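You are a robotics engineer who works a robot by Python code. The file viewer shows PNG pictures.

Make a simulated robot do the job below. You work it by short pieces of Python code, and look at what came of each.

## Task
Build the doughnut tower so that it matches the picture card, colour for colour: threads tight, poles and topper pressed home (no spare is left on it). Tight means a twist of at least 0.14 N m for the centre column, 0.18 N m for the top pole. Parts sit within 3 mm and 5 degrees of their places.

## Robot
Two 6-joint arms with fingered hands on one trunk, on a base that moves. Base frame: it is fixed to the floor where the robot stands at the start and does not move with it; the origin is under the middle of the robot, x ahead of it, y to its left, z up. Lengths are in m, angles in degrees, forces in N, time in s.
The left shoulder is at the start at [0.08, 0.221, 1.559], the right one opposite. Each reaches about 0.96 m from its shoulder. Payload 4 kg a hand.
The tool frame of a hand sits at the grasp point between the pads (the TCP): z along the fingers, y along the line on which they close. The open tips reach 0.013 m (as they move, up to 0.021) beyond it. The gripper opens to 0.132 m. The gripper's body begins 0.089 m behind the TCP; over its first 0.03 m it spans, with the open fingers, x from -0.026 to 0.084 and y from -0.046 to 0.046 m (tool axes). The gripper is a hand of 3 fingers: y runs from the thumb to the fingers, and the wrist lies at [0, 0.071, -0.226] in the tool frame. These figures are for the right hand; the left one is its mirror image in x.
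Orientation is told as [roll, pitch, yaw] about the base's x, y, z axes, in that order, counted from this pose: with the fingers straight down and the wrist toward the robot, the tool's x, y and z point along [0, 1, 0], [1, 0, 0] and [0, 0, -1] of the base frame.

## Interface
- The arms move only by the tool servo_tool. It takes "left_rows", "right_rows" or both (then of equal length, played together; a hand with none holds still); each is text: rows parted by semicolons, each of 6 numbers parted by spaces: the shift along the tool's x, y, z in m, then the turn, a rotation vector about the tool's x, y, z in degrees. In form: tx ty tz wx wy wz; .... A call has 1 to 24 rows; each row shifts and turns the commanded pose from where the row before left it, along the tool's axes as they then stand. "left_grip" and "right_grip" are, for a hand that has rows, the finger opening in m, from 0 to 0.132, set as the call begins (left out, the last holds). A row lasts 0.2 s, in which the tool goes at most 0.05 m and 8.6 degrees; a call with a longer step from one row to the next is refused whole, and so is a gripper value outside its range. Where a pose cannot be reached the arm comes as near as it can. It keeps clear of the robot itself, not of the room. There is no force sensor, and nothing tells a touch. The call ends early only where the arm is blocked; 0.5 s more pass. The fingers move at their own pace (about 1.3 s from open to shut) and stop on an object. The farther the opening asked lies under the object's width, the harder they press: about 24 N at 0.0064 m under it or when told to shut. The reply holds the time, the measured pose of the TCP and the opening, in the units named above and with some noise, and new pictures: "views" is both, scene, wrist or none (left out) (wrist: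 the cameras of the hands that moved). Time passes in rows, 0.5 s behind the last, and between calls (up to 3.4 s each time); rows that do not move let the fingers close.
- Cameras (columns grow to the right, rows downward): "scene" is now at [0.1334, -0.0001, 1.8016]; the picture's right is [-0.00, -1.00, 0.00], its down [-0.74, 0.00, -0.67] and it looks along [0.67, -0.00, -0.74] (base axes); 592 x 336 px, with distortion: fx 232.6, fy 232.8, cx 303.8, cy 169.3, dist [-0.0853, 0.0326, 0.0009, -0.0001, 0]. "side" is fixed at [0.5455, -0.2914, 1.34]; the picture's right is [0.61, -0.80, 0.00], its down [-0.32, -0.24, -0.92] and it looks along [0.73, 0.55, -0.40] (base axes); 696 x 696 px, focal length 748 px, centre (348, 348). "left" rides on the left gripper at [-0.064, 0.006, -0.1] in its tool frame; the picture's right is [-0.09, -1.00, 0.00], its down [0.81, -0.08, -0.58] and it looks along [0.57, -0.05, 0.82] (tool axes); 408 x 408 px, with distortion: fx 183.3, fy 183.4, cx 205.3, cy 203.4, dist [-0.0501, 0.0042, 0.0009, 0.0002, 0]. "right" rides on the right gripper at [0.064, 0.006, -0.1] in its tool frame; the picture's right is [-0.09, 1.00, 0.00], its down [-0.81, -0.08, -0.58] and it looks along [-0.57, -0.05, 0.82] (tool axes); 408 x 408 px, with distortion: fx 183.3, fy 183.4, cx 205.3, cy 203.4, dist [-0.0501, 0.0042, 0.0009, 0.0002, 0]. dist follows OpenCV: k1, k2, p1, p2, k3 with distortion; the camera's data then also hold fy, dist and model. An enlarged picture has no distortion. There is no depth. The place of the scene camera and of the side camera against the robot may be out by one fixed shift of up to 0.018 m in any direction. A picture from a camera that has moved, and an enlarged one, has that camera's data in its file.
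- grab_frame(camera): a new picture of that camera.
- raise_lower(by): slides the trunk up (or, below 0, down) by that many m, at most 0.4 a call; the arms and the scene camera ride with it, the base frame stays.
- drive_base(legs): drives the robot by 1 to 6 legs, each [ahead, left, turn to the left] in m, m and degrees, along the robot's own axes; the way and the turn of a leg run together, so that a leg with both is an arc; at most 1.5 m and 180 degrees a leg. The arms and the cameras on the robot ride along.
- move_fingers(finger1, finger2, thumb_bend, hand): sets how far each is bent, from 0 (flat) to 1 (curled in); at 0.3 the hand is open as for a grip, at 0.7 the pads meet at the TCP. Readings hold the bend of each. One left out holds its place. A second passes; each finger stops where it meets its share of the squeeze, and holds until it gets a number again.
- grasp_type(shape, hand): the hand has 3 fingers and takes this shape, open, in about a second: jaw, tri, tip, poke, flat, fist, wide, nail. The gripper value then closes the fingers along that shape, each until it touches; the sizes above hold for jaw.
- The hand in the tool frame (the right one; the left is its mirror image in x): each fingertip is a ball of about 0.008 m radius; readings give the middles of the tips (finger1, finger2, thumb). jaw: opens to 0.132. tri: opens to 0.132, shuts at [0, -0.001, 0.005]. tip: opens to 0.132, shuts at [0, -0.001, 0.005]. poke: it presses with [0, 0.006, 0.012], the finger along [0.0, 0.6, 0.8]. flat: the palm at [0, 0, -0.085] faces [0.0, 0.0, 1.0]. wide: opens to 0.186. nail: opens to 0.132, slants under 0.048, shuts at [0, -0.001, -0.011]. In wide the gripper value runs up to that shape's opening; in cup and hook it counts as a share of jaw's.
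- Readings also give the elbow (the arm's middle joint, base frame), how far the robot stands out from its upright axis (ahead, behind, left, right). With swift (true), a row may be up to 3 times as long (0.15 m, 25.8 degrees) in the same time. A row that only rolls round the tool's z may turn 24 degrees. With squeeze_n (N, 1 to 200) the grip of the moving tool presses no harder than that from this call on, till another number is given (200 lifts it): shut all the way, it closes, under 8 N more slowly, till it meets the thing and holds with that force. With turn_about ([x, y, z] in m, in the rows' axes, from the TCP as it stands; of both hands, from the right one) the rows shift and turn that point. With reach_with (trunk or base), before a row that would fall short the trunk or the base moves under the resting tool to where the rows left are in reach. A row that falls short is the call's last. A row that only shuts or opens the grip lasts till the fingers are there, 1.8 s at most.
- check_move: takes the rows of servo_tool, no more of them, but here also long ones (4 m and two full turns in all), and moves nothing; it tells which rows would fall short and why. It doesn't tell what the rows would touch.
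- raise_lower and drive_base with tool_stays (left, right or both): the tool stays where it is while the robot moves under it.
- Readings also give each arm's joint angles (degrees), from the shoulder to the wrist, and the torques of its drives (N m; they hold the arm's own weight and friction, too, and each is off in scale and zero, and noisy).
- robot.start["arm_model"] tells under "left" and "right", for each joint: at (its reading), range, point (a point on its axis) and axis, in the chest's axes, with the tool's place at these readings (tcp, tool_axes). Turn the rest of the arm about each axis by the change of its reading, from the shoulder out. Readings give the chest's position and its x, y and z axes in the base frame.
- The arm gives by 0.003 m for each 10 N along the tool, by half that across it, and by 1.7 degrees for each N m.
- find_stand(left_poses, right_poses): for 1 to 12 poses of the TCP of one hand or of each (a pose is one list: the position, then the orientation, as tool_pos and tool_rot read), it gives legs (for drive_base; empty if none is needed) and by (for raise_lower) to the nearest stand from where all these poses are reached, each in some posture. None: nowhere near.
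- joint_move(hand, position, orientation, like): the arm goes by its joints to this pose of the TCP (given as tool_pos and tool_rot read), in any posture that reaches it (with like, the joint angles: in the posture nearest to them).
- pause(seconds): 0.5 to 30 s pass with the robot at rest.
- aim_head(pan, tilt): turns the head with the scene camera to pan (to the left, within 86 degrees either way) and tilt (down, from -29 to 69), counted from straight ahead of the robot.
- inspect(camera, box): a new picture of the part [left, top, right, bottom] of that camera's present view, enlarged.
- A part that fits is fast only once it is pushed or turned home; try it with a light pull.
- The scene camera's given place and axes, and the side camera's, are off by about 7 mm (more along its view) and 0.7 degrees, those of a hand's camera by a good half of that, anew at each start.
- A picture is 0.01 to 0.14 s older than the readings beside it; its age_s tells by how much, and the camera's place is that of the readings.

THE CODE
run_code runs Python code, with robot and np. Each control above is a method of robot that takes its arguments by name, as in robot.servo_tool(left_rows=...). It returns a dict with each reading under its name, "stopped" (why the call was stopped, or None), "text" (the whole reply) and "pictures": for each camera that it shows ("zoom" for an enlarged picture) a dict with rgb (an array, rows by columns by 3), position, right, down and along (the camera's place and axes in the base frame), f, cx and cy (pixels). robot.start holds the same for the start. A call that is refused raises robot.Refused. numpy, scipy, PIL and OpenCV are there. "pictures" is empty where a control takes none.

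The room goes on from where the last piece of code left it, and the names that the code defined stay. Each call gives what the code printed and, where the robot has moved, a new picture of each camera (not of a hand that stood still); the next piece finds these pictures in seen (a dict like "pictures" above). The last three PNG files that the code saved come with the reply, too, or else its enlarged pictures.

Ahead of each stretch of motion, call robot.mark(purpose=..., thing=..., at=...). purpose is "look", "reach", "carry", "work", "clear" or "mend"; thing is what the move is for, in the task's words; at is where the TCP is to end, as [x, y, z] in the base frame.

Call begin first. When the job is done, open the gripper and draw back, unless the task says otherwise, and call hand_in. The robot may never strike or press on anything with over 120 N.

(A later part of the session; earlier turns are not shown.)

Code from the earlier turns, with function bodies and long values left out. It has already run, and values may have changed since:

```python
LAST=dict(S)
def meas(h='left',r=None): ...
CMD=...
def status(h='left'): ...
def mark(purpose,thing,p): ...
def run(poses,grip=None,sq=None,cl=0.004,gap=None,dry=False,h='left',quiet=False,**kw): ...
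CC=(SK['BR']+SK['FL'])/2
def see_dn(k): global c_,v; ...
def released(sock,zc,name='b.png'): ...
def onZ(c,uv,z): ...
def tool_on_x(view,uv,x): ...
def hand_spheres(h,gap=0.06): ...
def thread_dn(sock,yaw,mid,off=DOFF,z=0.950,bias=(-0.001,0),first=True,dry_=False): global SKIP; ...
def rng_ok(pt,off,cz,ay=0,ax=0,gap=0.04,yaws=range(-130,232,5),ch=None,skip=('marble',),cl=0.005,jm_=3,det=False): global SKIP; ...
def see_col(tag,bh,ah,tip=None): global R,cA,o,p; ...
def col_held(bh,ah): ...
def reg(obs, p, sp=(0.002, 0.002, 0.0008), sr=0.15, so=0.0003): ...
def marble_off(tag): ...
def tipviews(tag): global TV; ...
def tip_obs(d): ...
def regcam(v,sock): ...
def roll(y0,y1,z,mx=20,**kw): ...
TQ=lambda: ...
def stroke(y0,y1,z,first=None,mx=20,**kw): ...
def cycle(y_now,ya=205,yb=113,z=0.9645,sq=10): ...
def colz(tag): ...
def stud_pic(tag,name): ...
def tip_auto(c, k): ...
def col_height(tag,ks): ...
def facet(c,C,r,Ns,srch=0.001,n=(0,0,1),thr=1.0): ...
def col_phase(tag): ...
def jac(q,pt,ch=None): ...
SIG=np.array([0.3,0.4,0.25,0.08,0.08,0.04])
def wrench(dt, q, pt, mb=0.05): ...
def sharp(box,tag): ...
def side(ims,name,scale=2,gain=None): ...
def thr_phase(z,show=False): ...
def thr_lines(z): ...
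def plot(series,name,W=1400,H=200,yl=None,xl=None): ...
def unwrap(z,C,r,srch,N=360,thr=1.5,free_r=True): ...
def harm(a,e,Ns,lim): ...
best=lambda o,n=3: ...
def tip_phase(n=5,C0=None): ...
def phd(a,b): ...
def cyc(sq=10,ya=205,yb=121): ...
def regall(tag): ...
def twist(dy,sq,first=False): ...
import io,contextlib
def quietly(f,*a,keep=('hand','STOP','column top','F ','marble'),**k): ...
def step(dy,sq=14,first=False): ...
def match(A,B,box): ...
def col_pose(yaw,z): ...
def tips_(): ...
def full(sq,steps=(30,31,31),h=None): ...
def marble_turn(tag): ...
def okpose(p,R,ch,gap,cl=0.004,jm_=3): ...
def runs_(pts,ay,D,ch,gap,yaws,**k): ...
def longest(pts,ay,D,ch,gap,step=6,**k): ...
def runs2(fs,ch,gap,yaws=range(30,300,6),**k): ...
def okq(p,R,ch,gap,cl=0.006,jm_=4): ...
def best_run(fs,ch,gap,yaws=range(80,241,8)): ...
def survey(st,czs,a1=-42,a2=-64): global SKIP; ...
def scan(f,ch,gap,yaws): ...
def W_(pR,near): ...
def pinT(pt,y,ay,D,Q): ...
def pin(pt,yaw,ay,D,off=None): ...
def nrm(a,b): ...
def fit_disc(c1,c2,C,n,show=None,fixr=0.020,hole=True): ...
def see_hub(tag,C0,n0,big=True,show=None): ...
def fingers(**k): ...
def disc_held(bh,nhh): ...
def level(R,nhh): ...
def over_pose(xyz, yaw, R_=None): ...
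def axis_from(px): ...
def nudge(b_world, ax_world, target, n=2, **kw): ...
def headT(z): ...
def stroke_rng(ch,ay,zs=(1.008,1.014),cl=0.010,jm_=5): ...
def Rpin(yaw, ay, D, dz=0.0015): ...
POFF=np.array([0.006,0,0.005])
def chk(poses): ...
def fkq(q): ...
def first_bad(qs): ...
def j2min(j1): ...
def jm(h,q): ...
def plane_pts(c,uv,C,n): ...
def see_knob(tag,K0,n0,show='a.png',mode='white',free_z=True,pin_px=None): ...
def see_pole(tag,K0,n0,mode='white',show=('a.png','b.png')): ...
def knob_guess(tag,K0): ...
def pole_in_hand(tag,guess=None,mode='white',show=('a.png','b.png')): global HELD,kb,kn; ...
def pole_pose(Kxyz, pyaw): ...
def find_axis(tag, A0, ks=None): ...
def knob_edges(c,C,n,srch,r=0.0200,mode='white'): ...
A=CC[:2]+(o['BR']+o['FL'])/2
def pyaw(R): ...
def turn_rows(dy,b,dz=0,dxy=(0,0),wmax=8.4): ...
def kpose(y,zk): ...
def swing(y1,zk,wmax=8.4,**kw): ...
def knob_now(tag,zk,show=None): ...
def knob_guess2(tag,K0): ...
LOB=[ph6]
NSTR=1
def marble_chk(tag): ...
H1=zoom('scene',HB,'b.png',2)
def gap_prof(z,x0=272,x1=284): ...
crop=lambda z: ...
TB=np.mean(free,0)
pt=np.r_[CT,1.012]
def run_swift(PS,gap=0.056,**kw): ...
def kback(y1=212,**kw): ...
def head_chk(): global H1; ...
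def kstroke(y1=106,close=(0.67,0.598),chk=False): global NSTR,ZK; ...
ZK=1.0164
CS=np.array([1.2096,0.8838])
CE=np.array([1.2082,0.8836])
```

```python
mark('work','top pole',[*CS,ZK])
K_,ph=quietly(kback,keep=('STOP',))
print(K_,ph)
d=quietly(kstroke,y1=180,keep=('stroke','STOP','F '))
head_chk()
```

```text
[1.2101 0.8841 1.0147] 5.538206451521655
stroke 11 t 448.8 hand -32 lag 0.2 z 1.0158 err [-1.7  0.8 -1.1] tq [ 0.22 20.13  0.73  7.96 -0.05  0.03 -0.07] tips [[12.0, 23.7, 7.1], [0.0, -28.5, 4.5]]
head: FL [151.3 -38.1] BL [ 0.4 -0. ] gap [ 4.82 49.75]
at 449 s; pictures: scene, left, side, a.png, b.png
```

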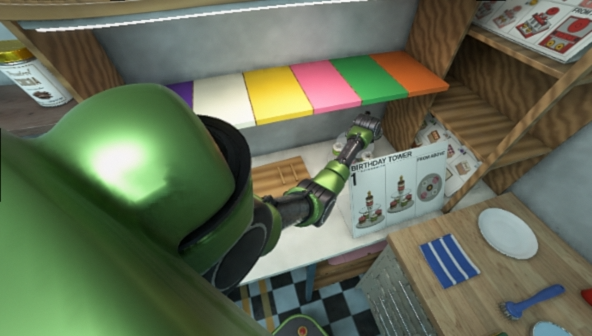

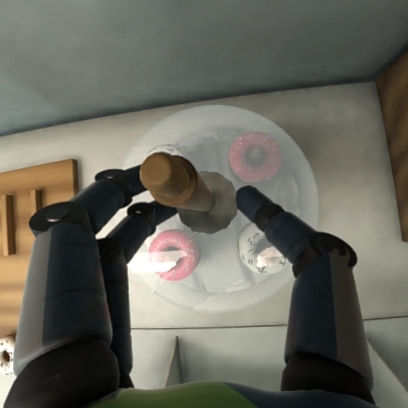

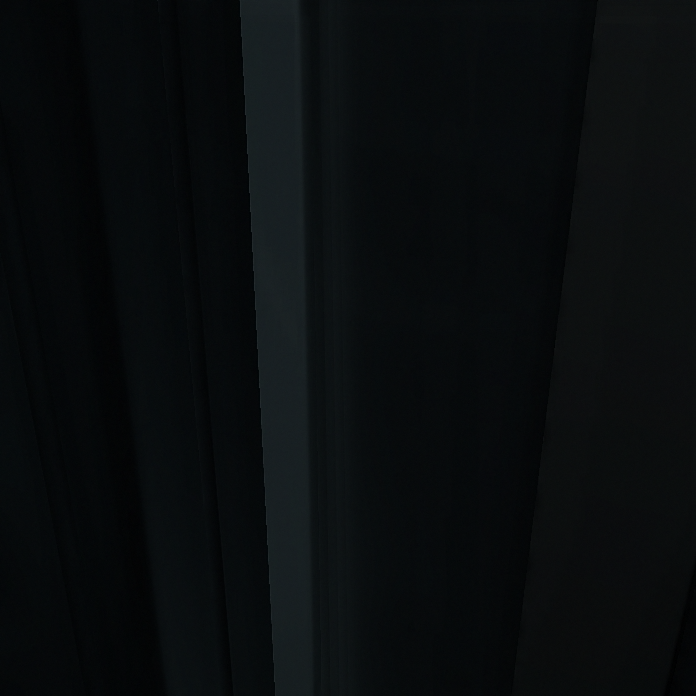

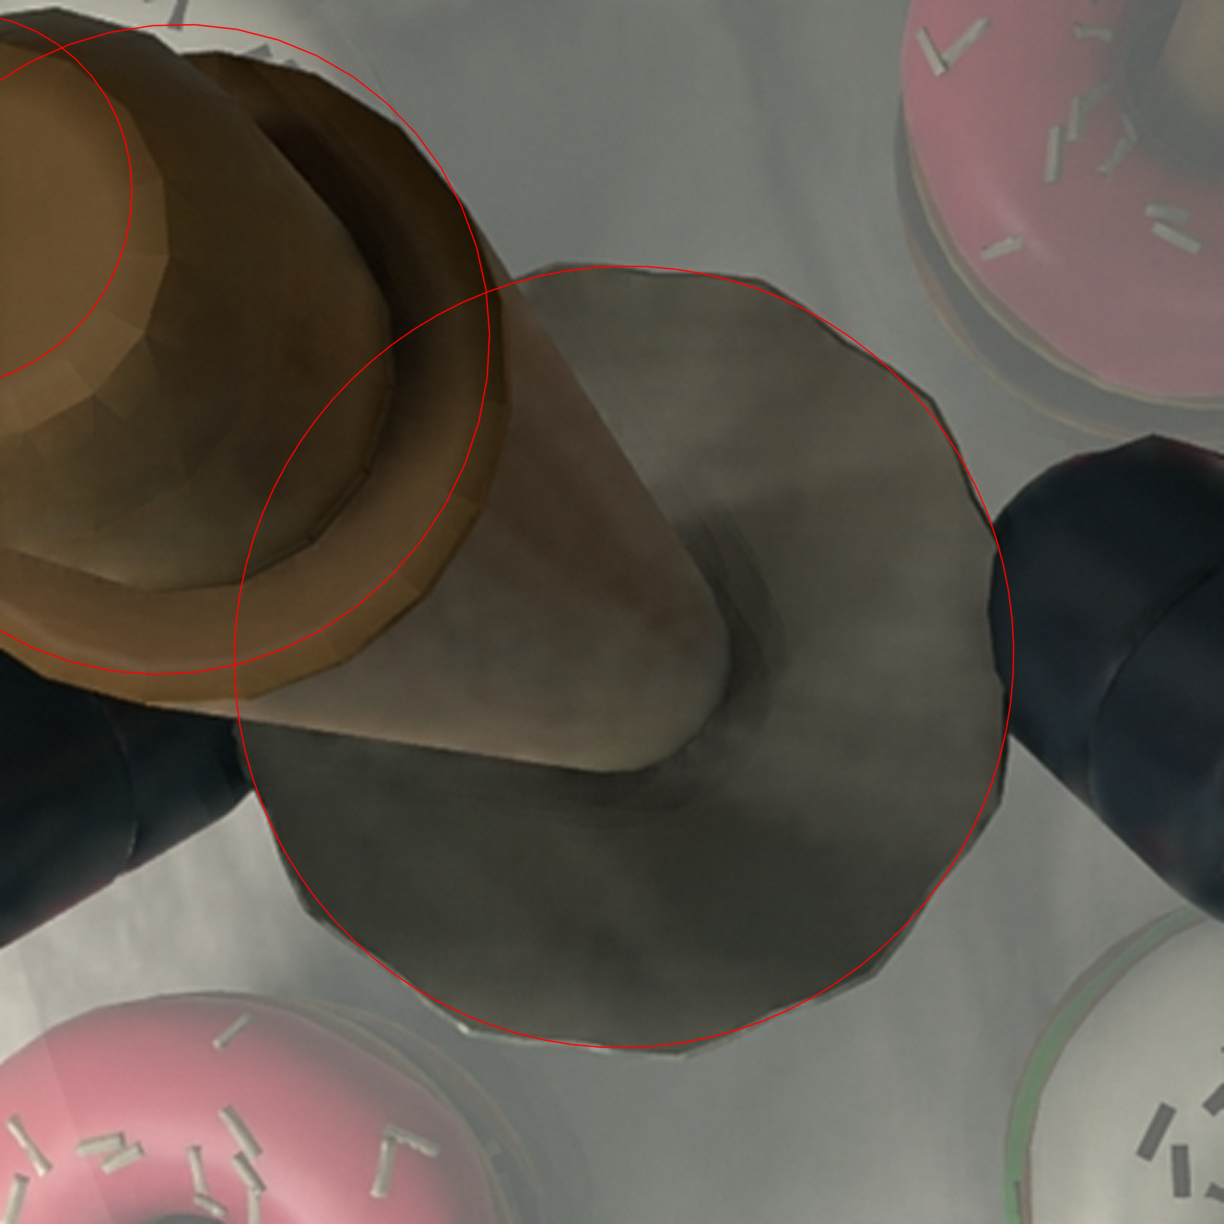

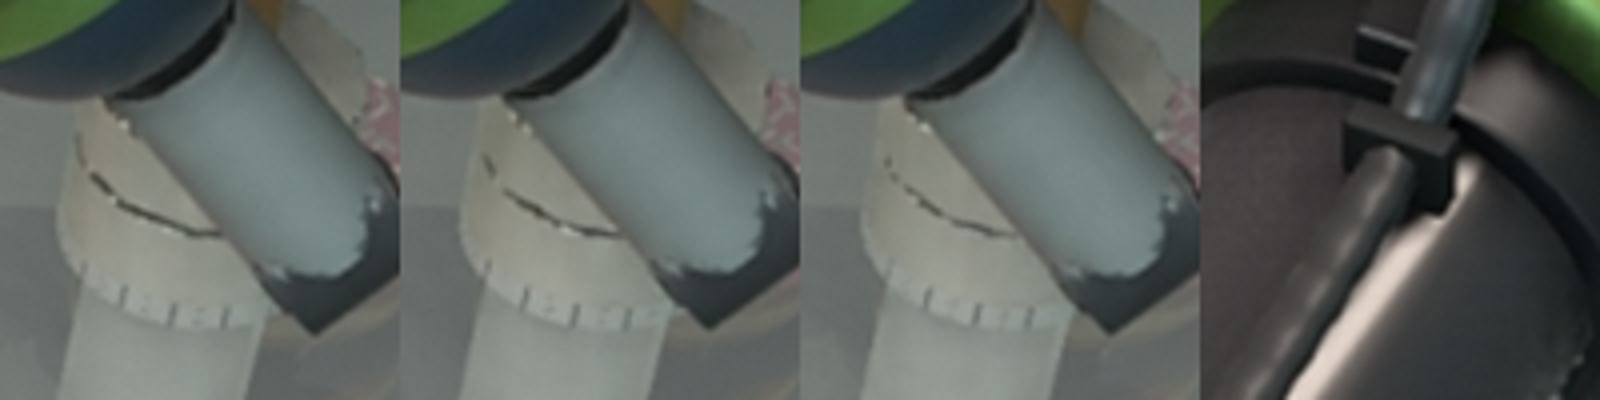

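```python
o=marble_chk('m')
```

```text
marble BL 2.5 [3.3 3.3] | BR 5.5 [-0.3  0. ] | FL 6.3 [-2.4  0.1] | FR 5.3 [ 1.7 -1.2] |
at 449 s; pictures: b.png
```

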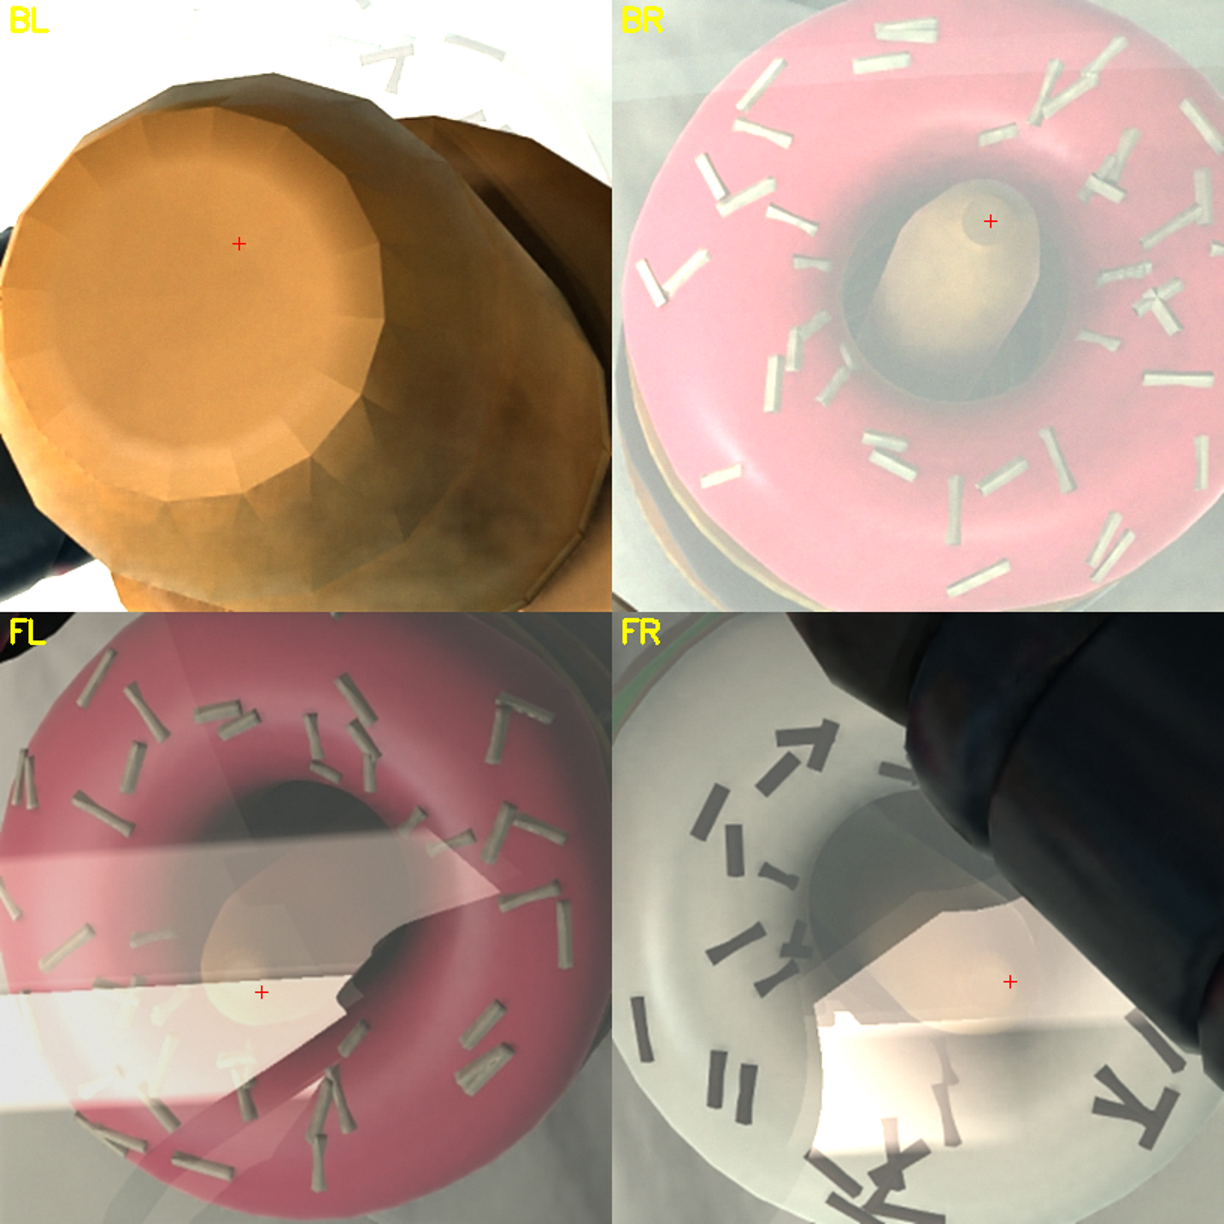

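```python
def br_chk(tag,ks=('BR',)):
    b=io.StringIO()
    with contextlib.redirect_stdout(b): o=find_axis(tag,A,ks=list(ks))
    print('marble',b.getvalue());return {k:(o[k]-(A-CC[:2]))*1000 for k in o}
for y in (155,130,106):
    d=quietly(kstroke,y1=y,close=None,keep=('stroke','STOP','F '))
    o=br_chk('m',('BR','FL','FR','BL'))
    if abs(d)>6 or np.linalg.norm(o['BR'])>4: print('halt');break
if y==106: head_chk()
```

```text
stroke 12 t 450.3 hand -25 lag -0.8 z 1.0150 err [-0.7  0.7 -2.1] tq [ 0.56 19.28  0.53  6.7   0.19 -0.34  0.07] tips [[12.0, 23.7, 7.1], [0.0, -28.5, 4.5]]
marble BR 5.3 [-0.3 -0.3] | FL 6.9 [-0.1  0.9] | FR 3.9 [-2.5  3.3] | BL 7.0 [-1.2 -0.3] | 
stroke 13 t 451.7 hand -25 lag -0.2 z 1.0147 err [ 0.4  0.6 -1.7] tq [ 0.84 19.99  0.48  6.88  0.3  -0.62  0.06] tips [[11.9, 25.1, 7.9], [0.1, -26.6, 4.7]]
marble BR 6.1 [ 0.7 -0.1] | FL 6.7 [0.3 1.2] | FR 5.7 [2.8 2.6] | BL 5.4 [2.5 0.2] | 
stroke 14 t 453.1 hand -24 lag 0.4 z 1.0145 err [-1.3  1.  -1.8] tq [ 0.56 22.85  0.89  6.34  0.05 -0.74  0.01] tips [[11.9, 25.1, 7.9], [0.1, -26.6, 4.7]]
F [-3.1 -1.6 -1.1] M [-0.    0.01 -0.05] +- 0.072 chi 1.2
marble BR 4.7 [ 1.6 -2.2] | FL 7.6 [-2.7  1.9] | FR 6.3 [2.9 2.1] | BL 7.1 [-1.5  1.4] | 
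head: FL [ 0.3 -0.2] BL [ 0.3 -0.2] gap [ 1.87 53.26]
at 453 s; pictures: scene, left, side, a.png, b.png
```

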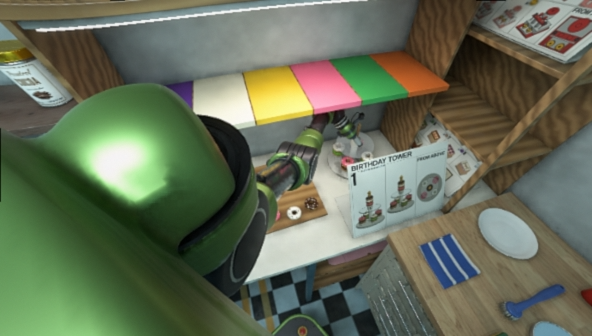

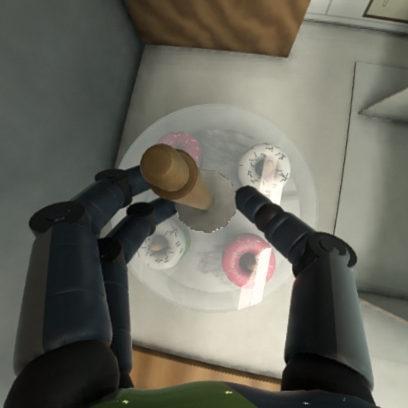

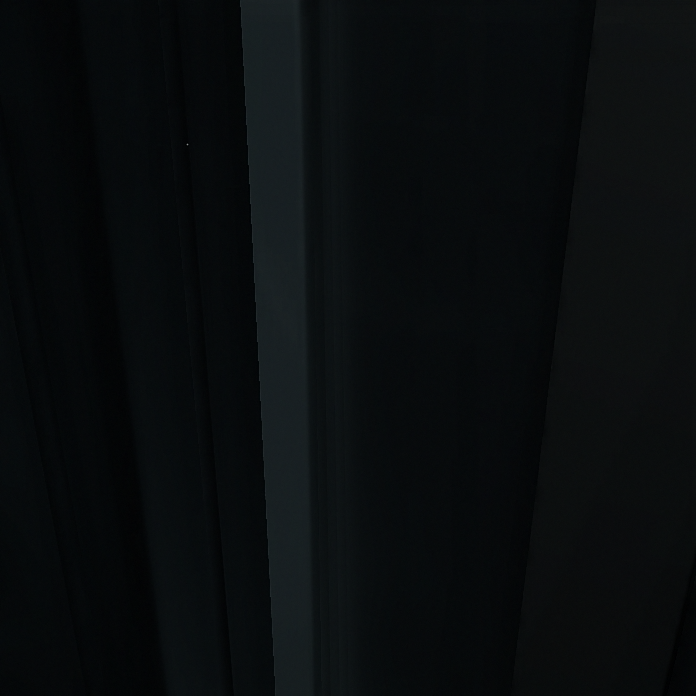

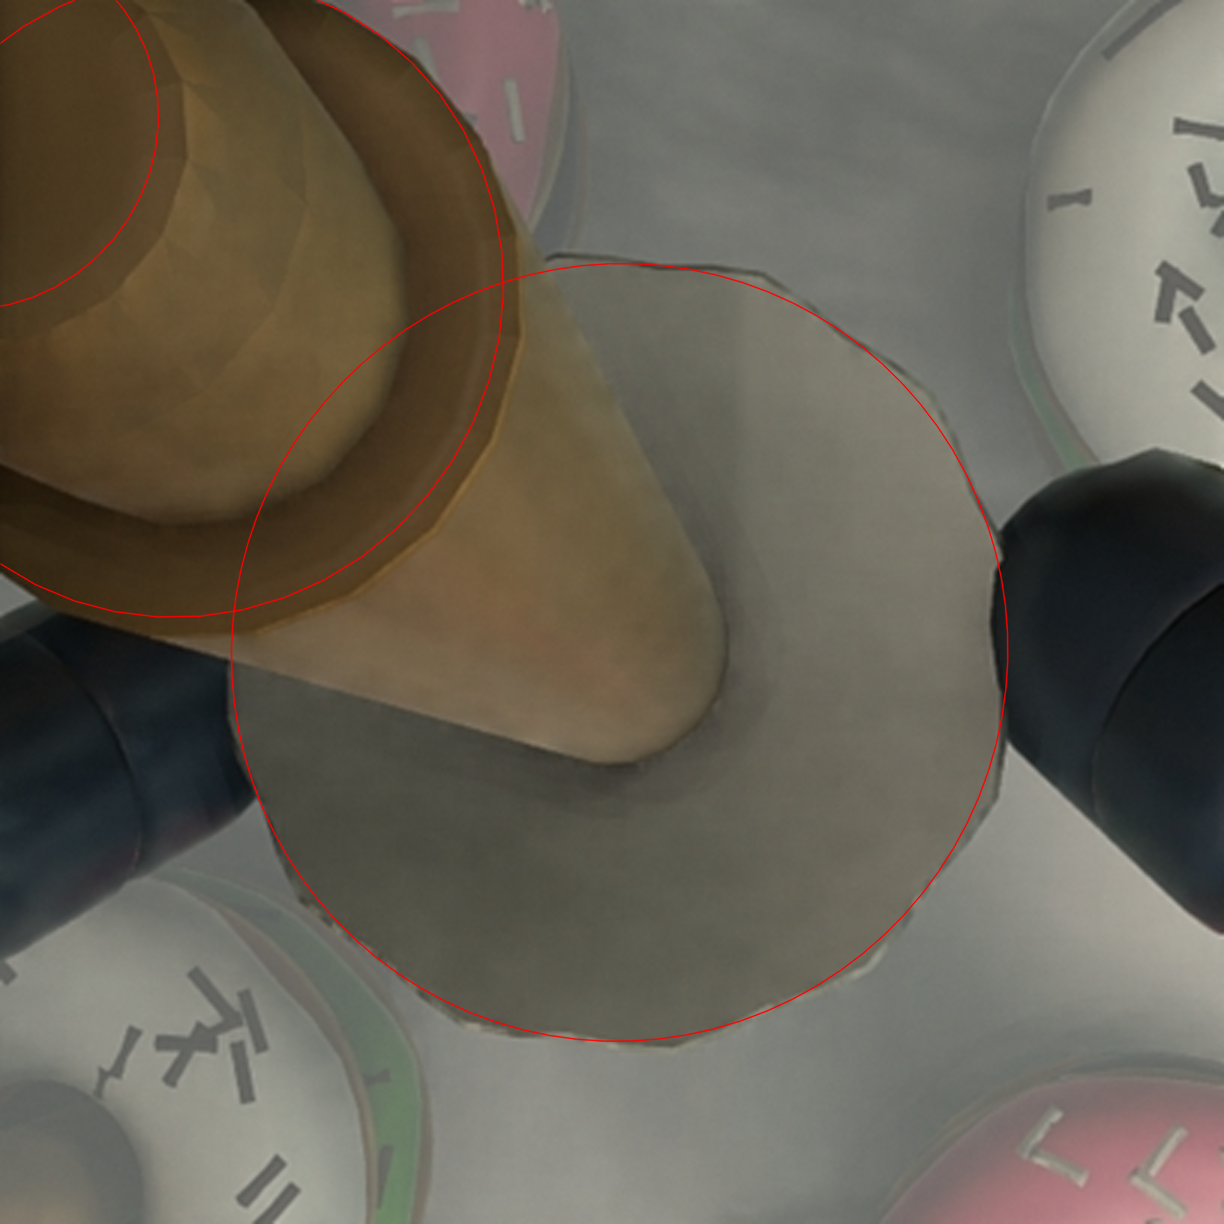

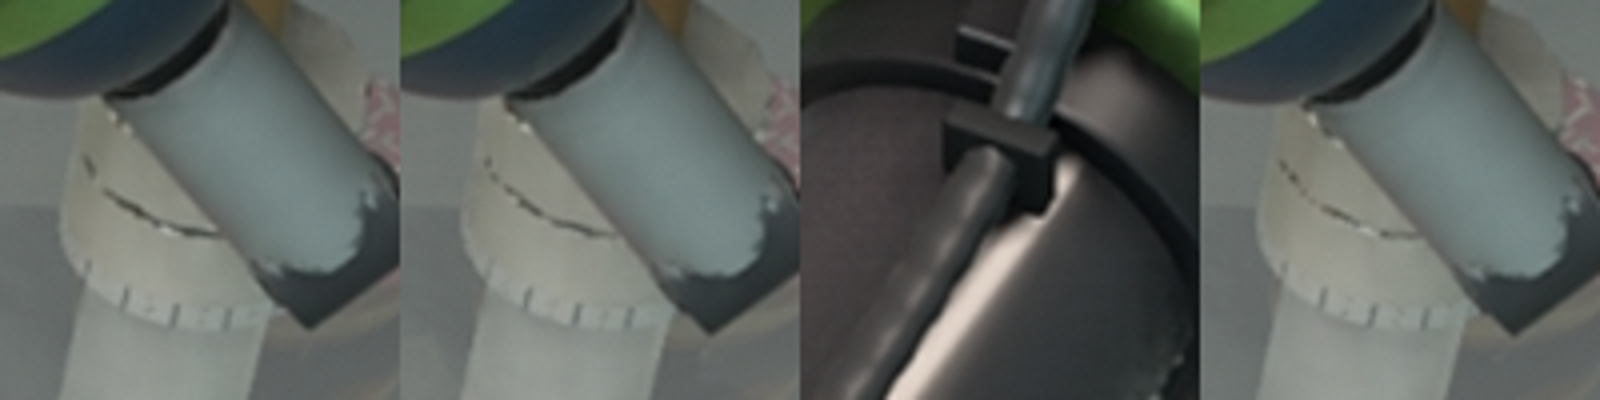

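```python
K_,ph=quietly(kback,keep=('STOP',))
print(K_,ph)
for i,y in enumerate((185,159,133,106)):
    d=quietly(kstroke,y1=y,close=(0.67,0.598) if i==0 else None,keep=('stroke','STOP','F '))
    o=br_chk('m',('BR','FL'))
    if abs(d)>7 or np.linalg.norm(o['BR'])>4.5: print('halt');break
if y==106: head_chk()
```

```text
[1.2088 0.8844 1.0147] -10.589442335249787
stroke 15 t 461.0 hand -27 lag 2.3 z 1.0147 err [-1.  -1.  -2.9] tq [ 0.61 21.22  0.36  9.02 -0.31  0.06 -0.14] tips [[12.0, 25.1, 7.0], [0.1, -27.7, 3.2]]
marble BR 5.2 [ 0.3 -2. ] | FL 5.9 [-1.4 -0.9] | 
stroke 16 t 462.4 hand -26 lag 0.6 z 1.0144 err [-1.2 -0.2 -3.2] tq [ 0.9  21.26  0.77  8.47  0.21  0.03 -0.12] tips [[11.6, 25.5, 7.7], [0.1, -27.7, 3.2]]
marble BR 4.9 [-0.9 -1.3] | FL 7.2 [-0.9  0.7] | 
stroke 17 t 463.8 hand -26 lag 1.6 z 1.0162 err [-1.6 -1.1 -0.8] tq [ 2.1  21.84  0.82  8.13  0.05 -0.07 -0.05] tips [[11.6, 25.5, 7.7], [0.1, -27.7, 3.2]]
marble BR 5.7 [-0.7 -1.1] | FL 6.8 [-2.2 -0. ] | 
stroke 18 t 465.4 hand -27 lag 2.1 z 1.0147 err [-1.2 -0.4 -2. ] tq [ 1.83 22.67  0.56  6.85 -0.1  -0.34 -0.02] tips [[11.6, 25.5, 7.7], [0.0, -26.5, 3.6]]
F [-3.1  0.3 -1.3] M [-0.01 -0.02 -0.09] +- 0.072 chi 1.4
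marble BR 6.5 [-2.2 -2.1] | FL 7.6 [-1.4 -0.2] | 
head: FL [ 0.4 -0. ] BL [ 0.4 -0. ] gap [ 1.98 51.36]
at 465 s; pictures: scene, side, a.png, b.png
```

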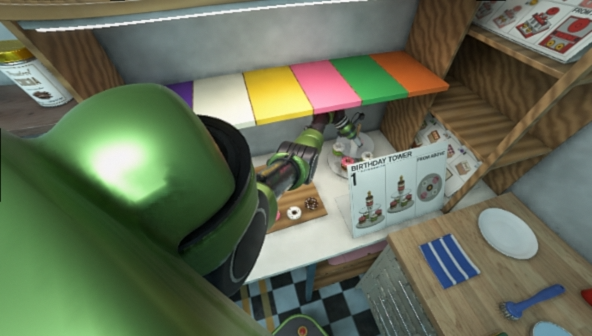

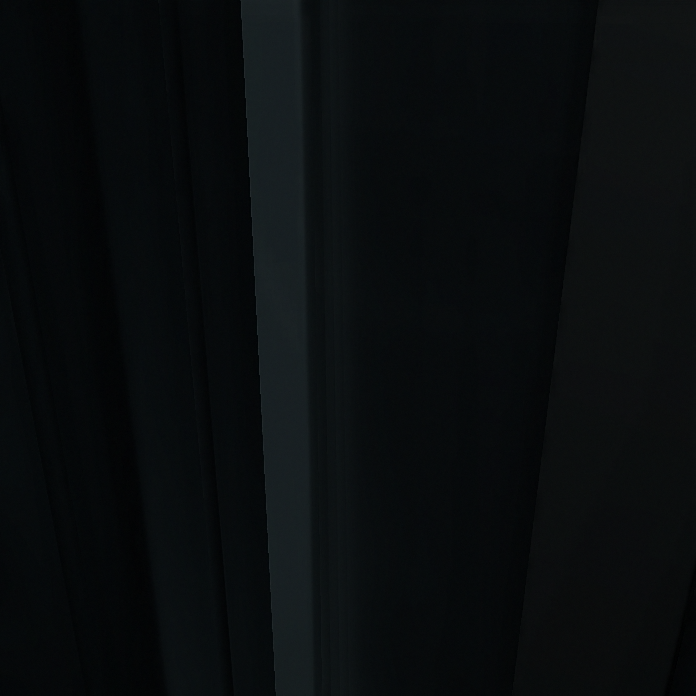

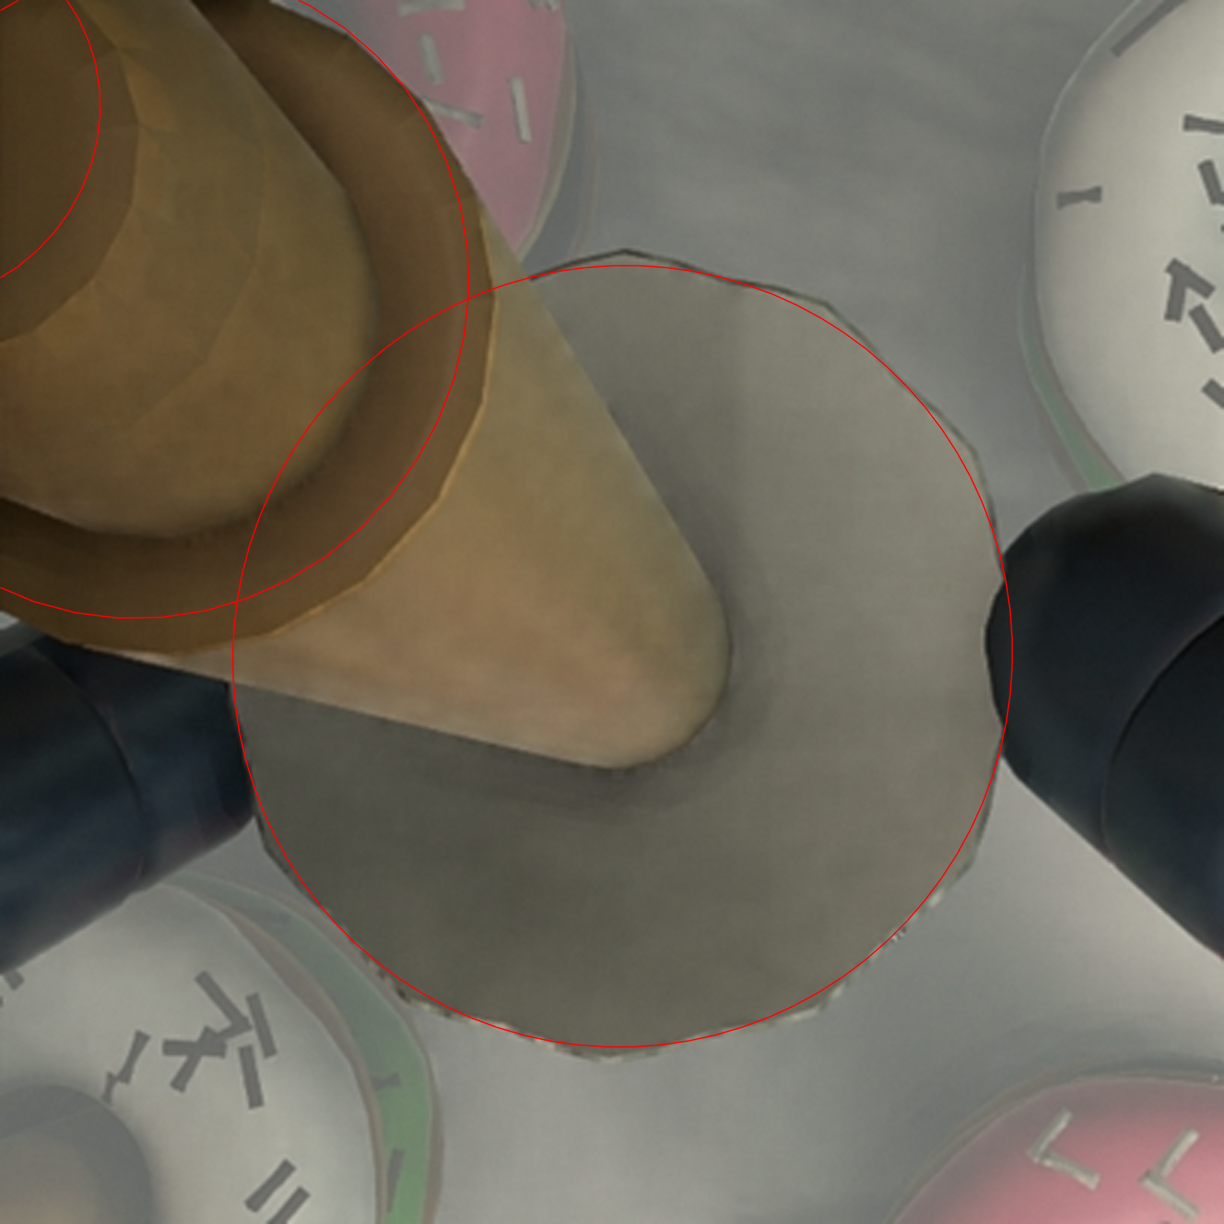

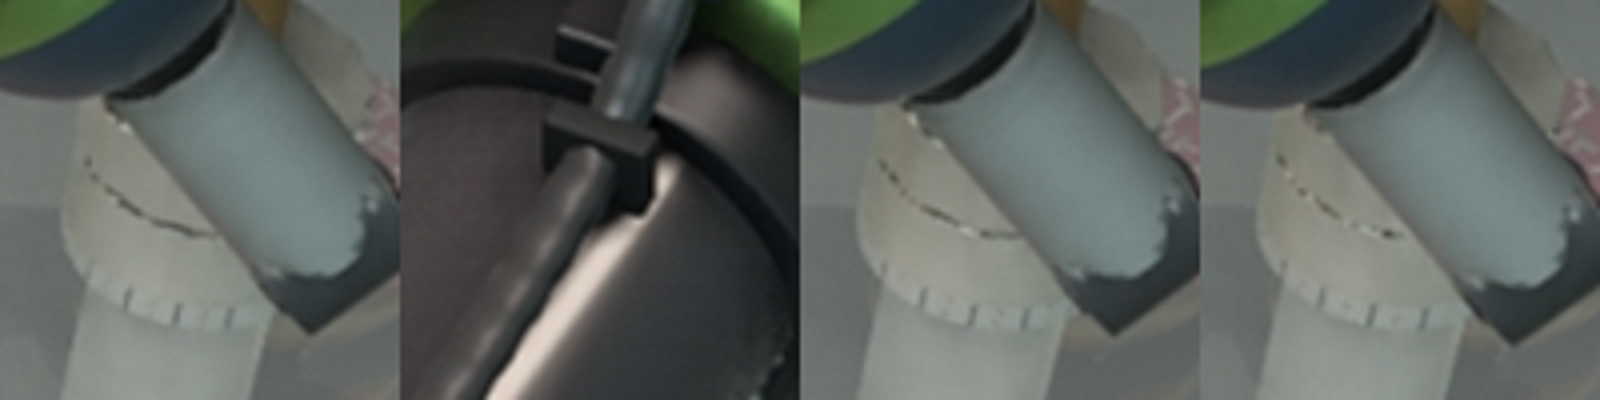

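```python
K_,ph=quietly(kback,keep=('STOP',))
print(K_,ph)
for i,y in enumerate((190,169,148,127,106)):
    d=quietly(kstroke,y1=y,close=(0.67,0.598) if i==0 else None,keep=('stroke','STOP','F '))
    o=br_chk('m',('BR','FL'))
    if abs(d)>6 or np.linalg.norm(o['BR'])>4.5: print('halt');break
if y==106: head_chk()
```

```text
[1.2107 0.8838 1.0149] 10.024649818708479
stroke 19 t 473.1 hand -22 lag 1.2 z 1.0154 err [-0.7 -0.6 -0.6] tq [ 2.32 21.43  0.71  8.38 -0.83  0.09 -0.44] tips [[11.8, 24.5, 7.2], [0.2, -27.9, 3.5]]
marble BR 5.9 [0.7 0.3] | FL 6.6 [-0.8 -0.4] | 
stroke 20 t 474.4 hand -21 lag 9.1 z 1.0143 err [-3.  -2.7 -1.9] tq [ 2.43 20.92  0.84  8.51 -0.55  0.61 -0.46] tips [[11.8, 24.5, 7.2], [0.2, -27.9, 3.5]]
marble BR 5.5 [-0.8 -0.8] | FL 7.3 [-1.  1.] | 
halt
at 474 s; pictures: scene, left, side, a.png, b.png
```

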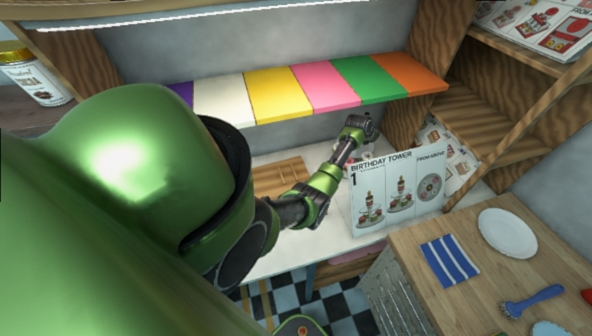

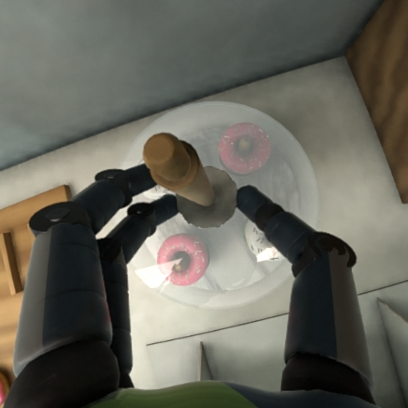

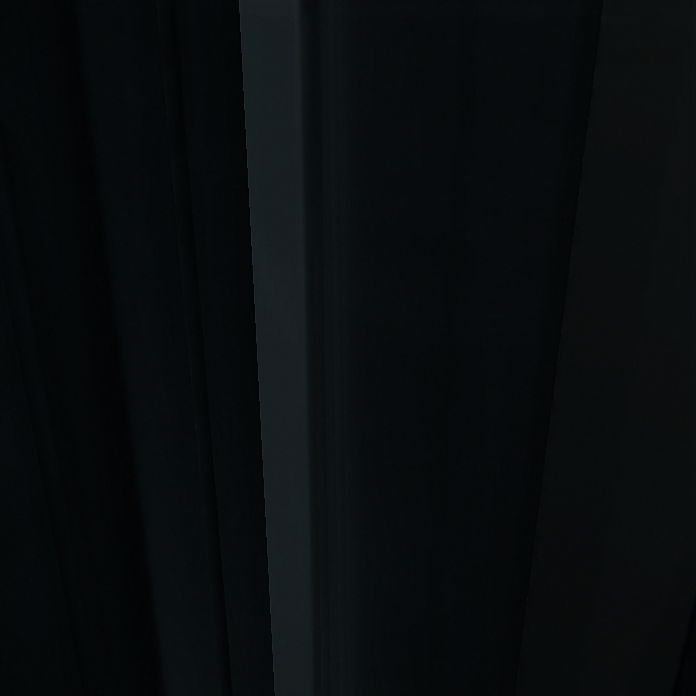

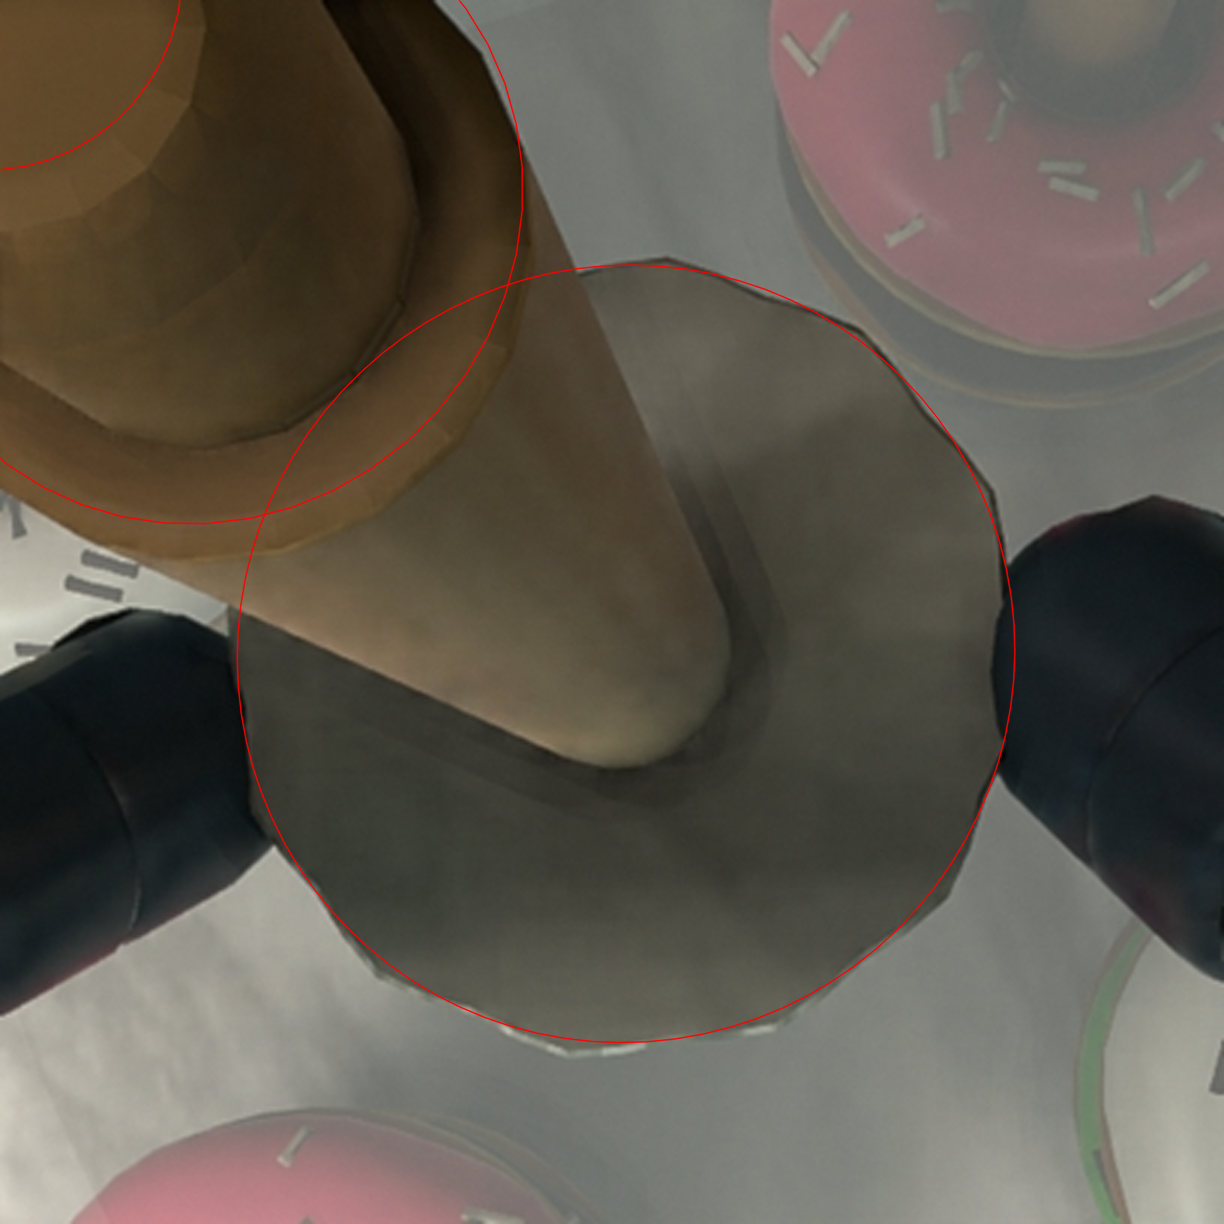

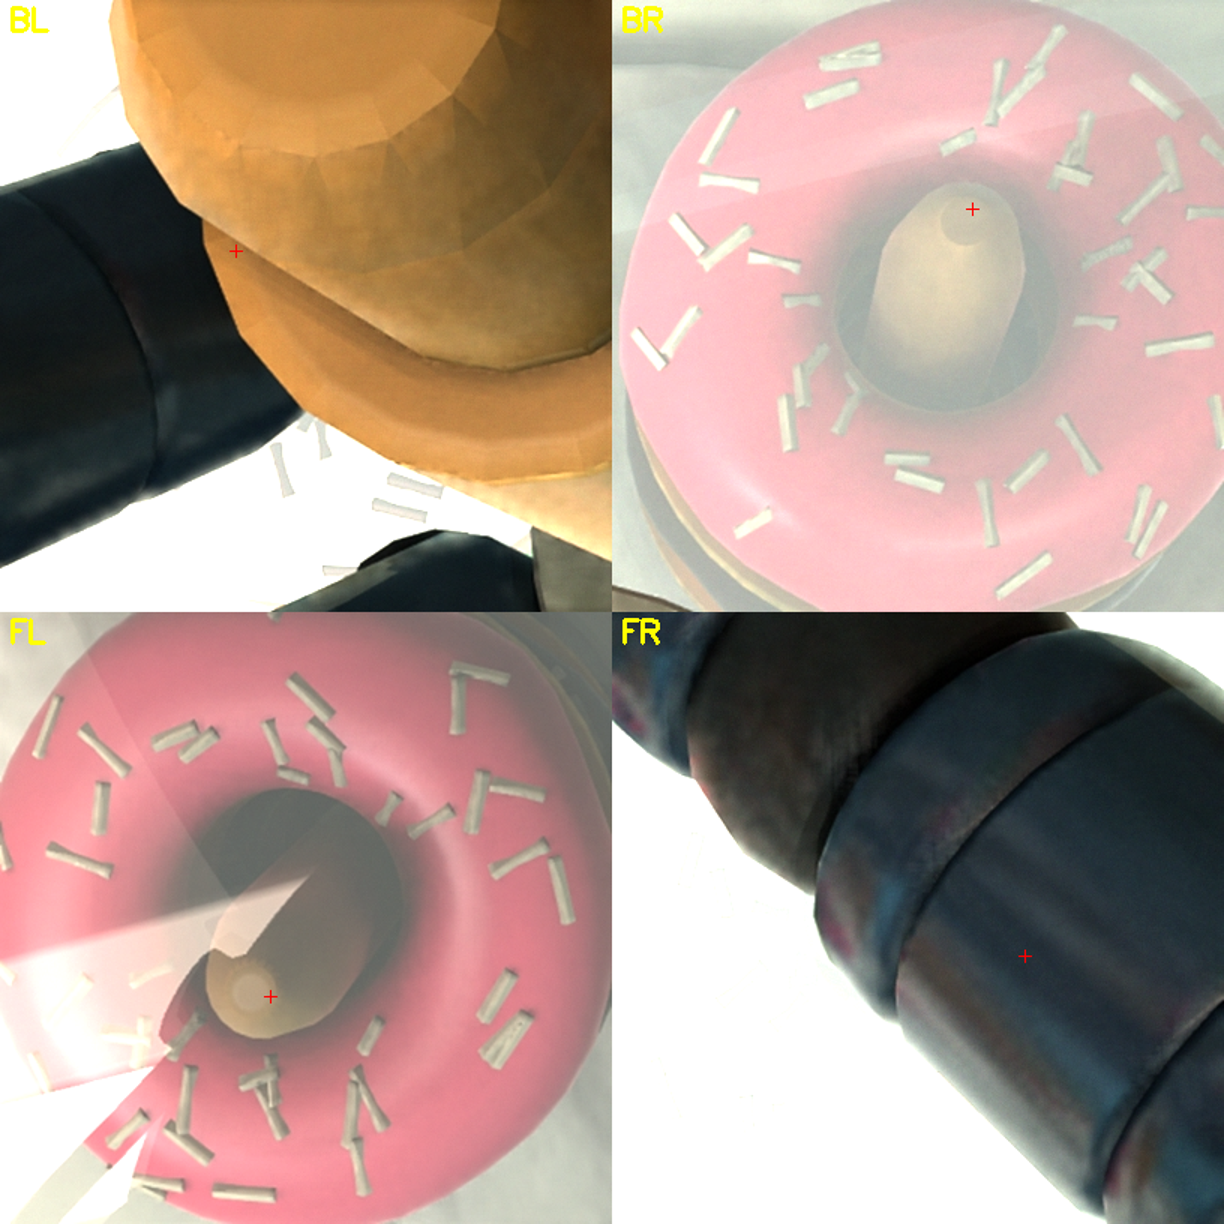

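```python
print(SIG,pt,TB)
B169=np.mean([[0.22,20.13,0.73,7.96,-0.05,0.03,-0.07],[0.56,19.28,0.53,6.7,0.19,-0.34,0.07],[0.61,21.22,0.36,9.02,-0.31,0.06,-0.14],[0.9,21.26,0.77,8.47,0.21,0.03,-0.12]],0)
status()
print(TQ()-B169)
wrench(TQ()-B169,LAST['left_joint angles'],pt)
print(jac(LAST['left_joint angles'],pt).round(3))
print(LAST['left_bend'],LAST.keys())
p,R=meas();print(pyaw(R),pyaw(CMD['left'][1]))
```

```text
[0.3  0.4  0.25 0.08 0.08 0.04] [1.2095 0.8825 1.012 ] [-0.04  24.66   0.8    7.685  0.525 -0.02  -0.255]
t 474.4 left p [1.2078 0.8821 1.0149] err mm [-3.  -2.7 -1.9] rot [0.13 0.06 0.35] gap 0.05 q [16.6, 33.3, 0.0, 67.6, 16.6, -58.0, 98.6] chest z 1.469 stopped None
[ 1.8575  0.4475  0.2425  0.4725 -0.56    0.665  -0.395 ]
F [ 1.   4.8 -0.9] M [ 0.01 -0.01 -0.15] +- 0.072 chi 2.1
[[-0.505  0.526 -0.002 -0.002 -0.001  1.   ]
 [ 0.343  0.304  0.729  0.663 -0.748  0.   ]
 [ 0.124  0.11   0.491  0.663 -0.748  0.   ]
 [ 0.15  -0.159 -0.031 -0.734 -0.651 -0.191]
 [ 0.112  0.141  0.14   0.595 -0.753  0.281]
 [-0.032 -0.064 -0.058 -0.666 -0.267  0.696]]
[0.53, 0.6, 0.59] dict_keys(['stopped', 'text', 't', 'left_tool_pos', 'left_tool_rot', 'left_finger_gap', 'left_shape', 'left_bend', 'left_fingertips', 'left_joint angles', 'left_joint torques', 'left_elbow', 'right_tool_pos', 'right_tool_rot', 'right_finger_gap', 'right_shape', 'right_bend', 'right_fingertips', 'right_joint angles', 'right_joint torques', 'right_elbow', "left joints allow a turn about the tool's z of", 'trunk travel left (down, up)', 'robot x, y, heading', 'stands out', 'chest position', 'chest axes', 'head pan, tilt', 'pictures'])
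169.34845861698466 168.99960221433173
at 474 s; pictures: none, as the robot has not moved
```

```python
def tw(B):
    p,R=meas();print('err',((p-CMD['left'][0])*1000).round(1),'tq',TQ());return wrench(TQ()-B,LAST['left_joint angles'],pt)
pc,Rc=CMD['left']
run([(pc+np.array([-0.0005,-0.0012,0]),Rc)],gap=0.056,quiet=True,sq=28)
fingers(finger2=0.70,thumb_bend=0.602)
x=tw(B169)
K_,ph,_=knob_now('s',ZK);print(ph,LOB[-1]);LOB.append(ph)
PS=turn_rows(-14,POFF,wmax=5)
run(PS,gap=0.056,quiet=True)
K_,ph,_=knob_now('s',ZK,show='a.png');print('knob turned',(ph-LOB[-1]+22)%30-22);LOB.append(ph)
B155=np.mean([[0.56,19.28,0.53,6.7,0.19,-0.34,0.07],[0.9,21.26,0.77,8.47,0.21,0.03,-0.12]],0)
x=tw(B155);o=br_chk('m',('BR','FL'));print(LAST['left_bend'],LAST['left_fingertips'])
```

```text
t 476.1 bend [0.53, 0.59, 0.6] tips [[-11.1, 37.1, 5.3], [12.6, 25.0, 9.1], [0.3, -24.8, 3.8]]
err [-0.1 -3.1 -2. ] tq [ 2.81 20.8   0.51  7.42 -0.99  0.47 -0.31]
F [ 0.2  5.6 -2.2] M [0.04 0.04 0.04] +- 0.073 chi 3.2
knob top [1.2103 0.8831 1.0143] lobes 7.6 amp 0.30 inl 106 141 in hand (pinch level) [0.9 0.  5.3]
7.6211903524186235 7.359534157207565
knob top [1.2099 0.8834 1.0147] lobes -3.2 amp 0.33 inl 105 143 in hand (pinch level) [0.6 0.7 5.1]
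knob turned -10.850649287995026
err [-0.8 -2.8 -2. ] tq [ 2.99 21.51  0.65  8.31 -0.61  0.52 -0.39]
F [-0.5  4.5  0.3] M [ 0.02  0.01 -0.15] +- 0.069 chi 1.3
marble BR 4.7 [ 0.4 -0.7] | FL 6.9 [-0.8  1.2] | 
[0.53, 0.58, 0.6] [[-0.0111, 0.0371, 0.0053], [0.0119, 0.026, 0.0093], [0.0003, -0.0248, 0.0038]]
at 477 s; pictures: scene, left, side, a.png, b.png
```

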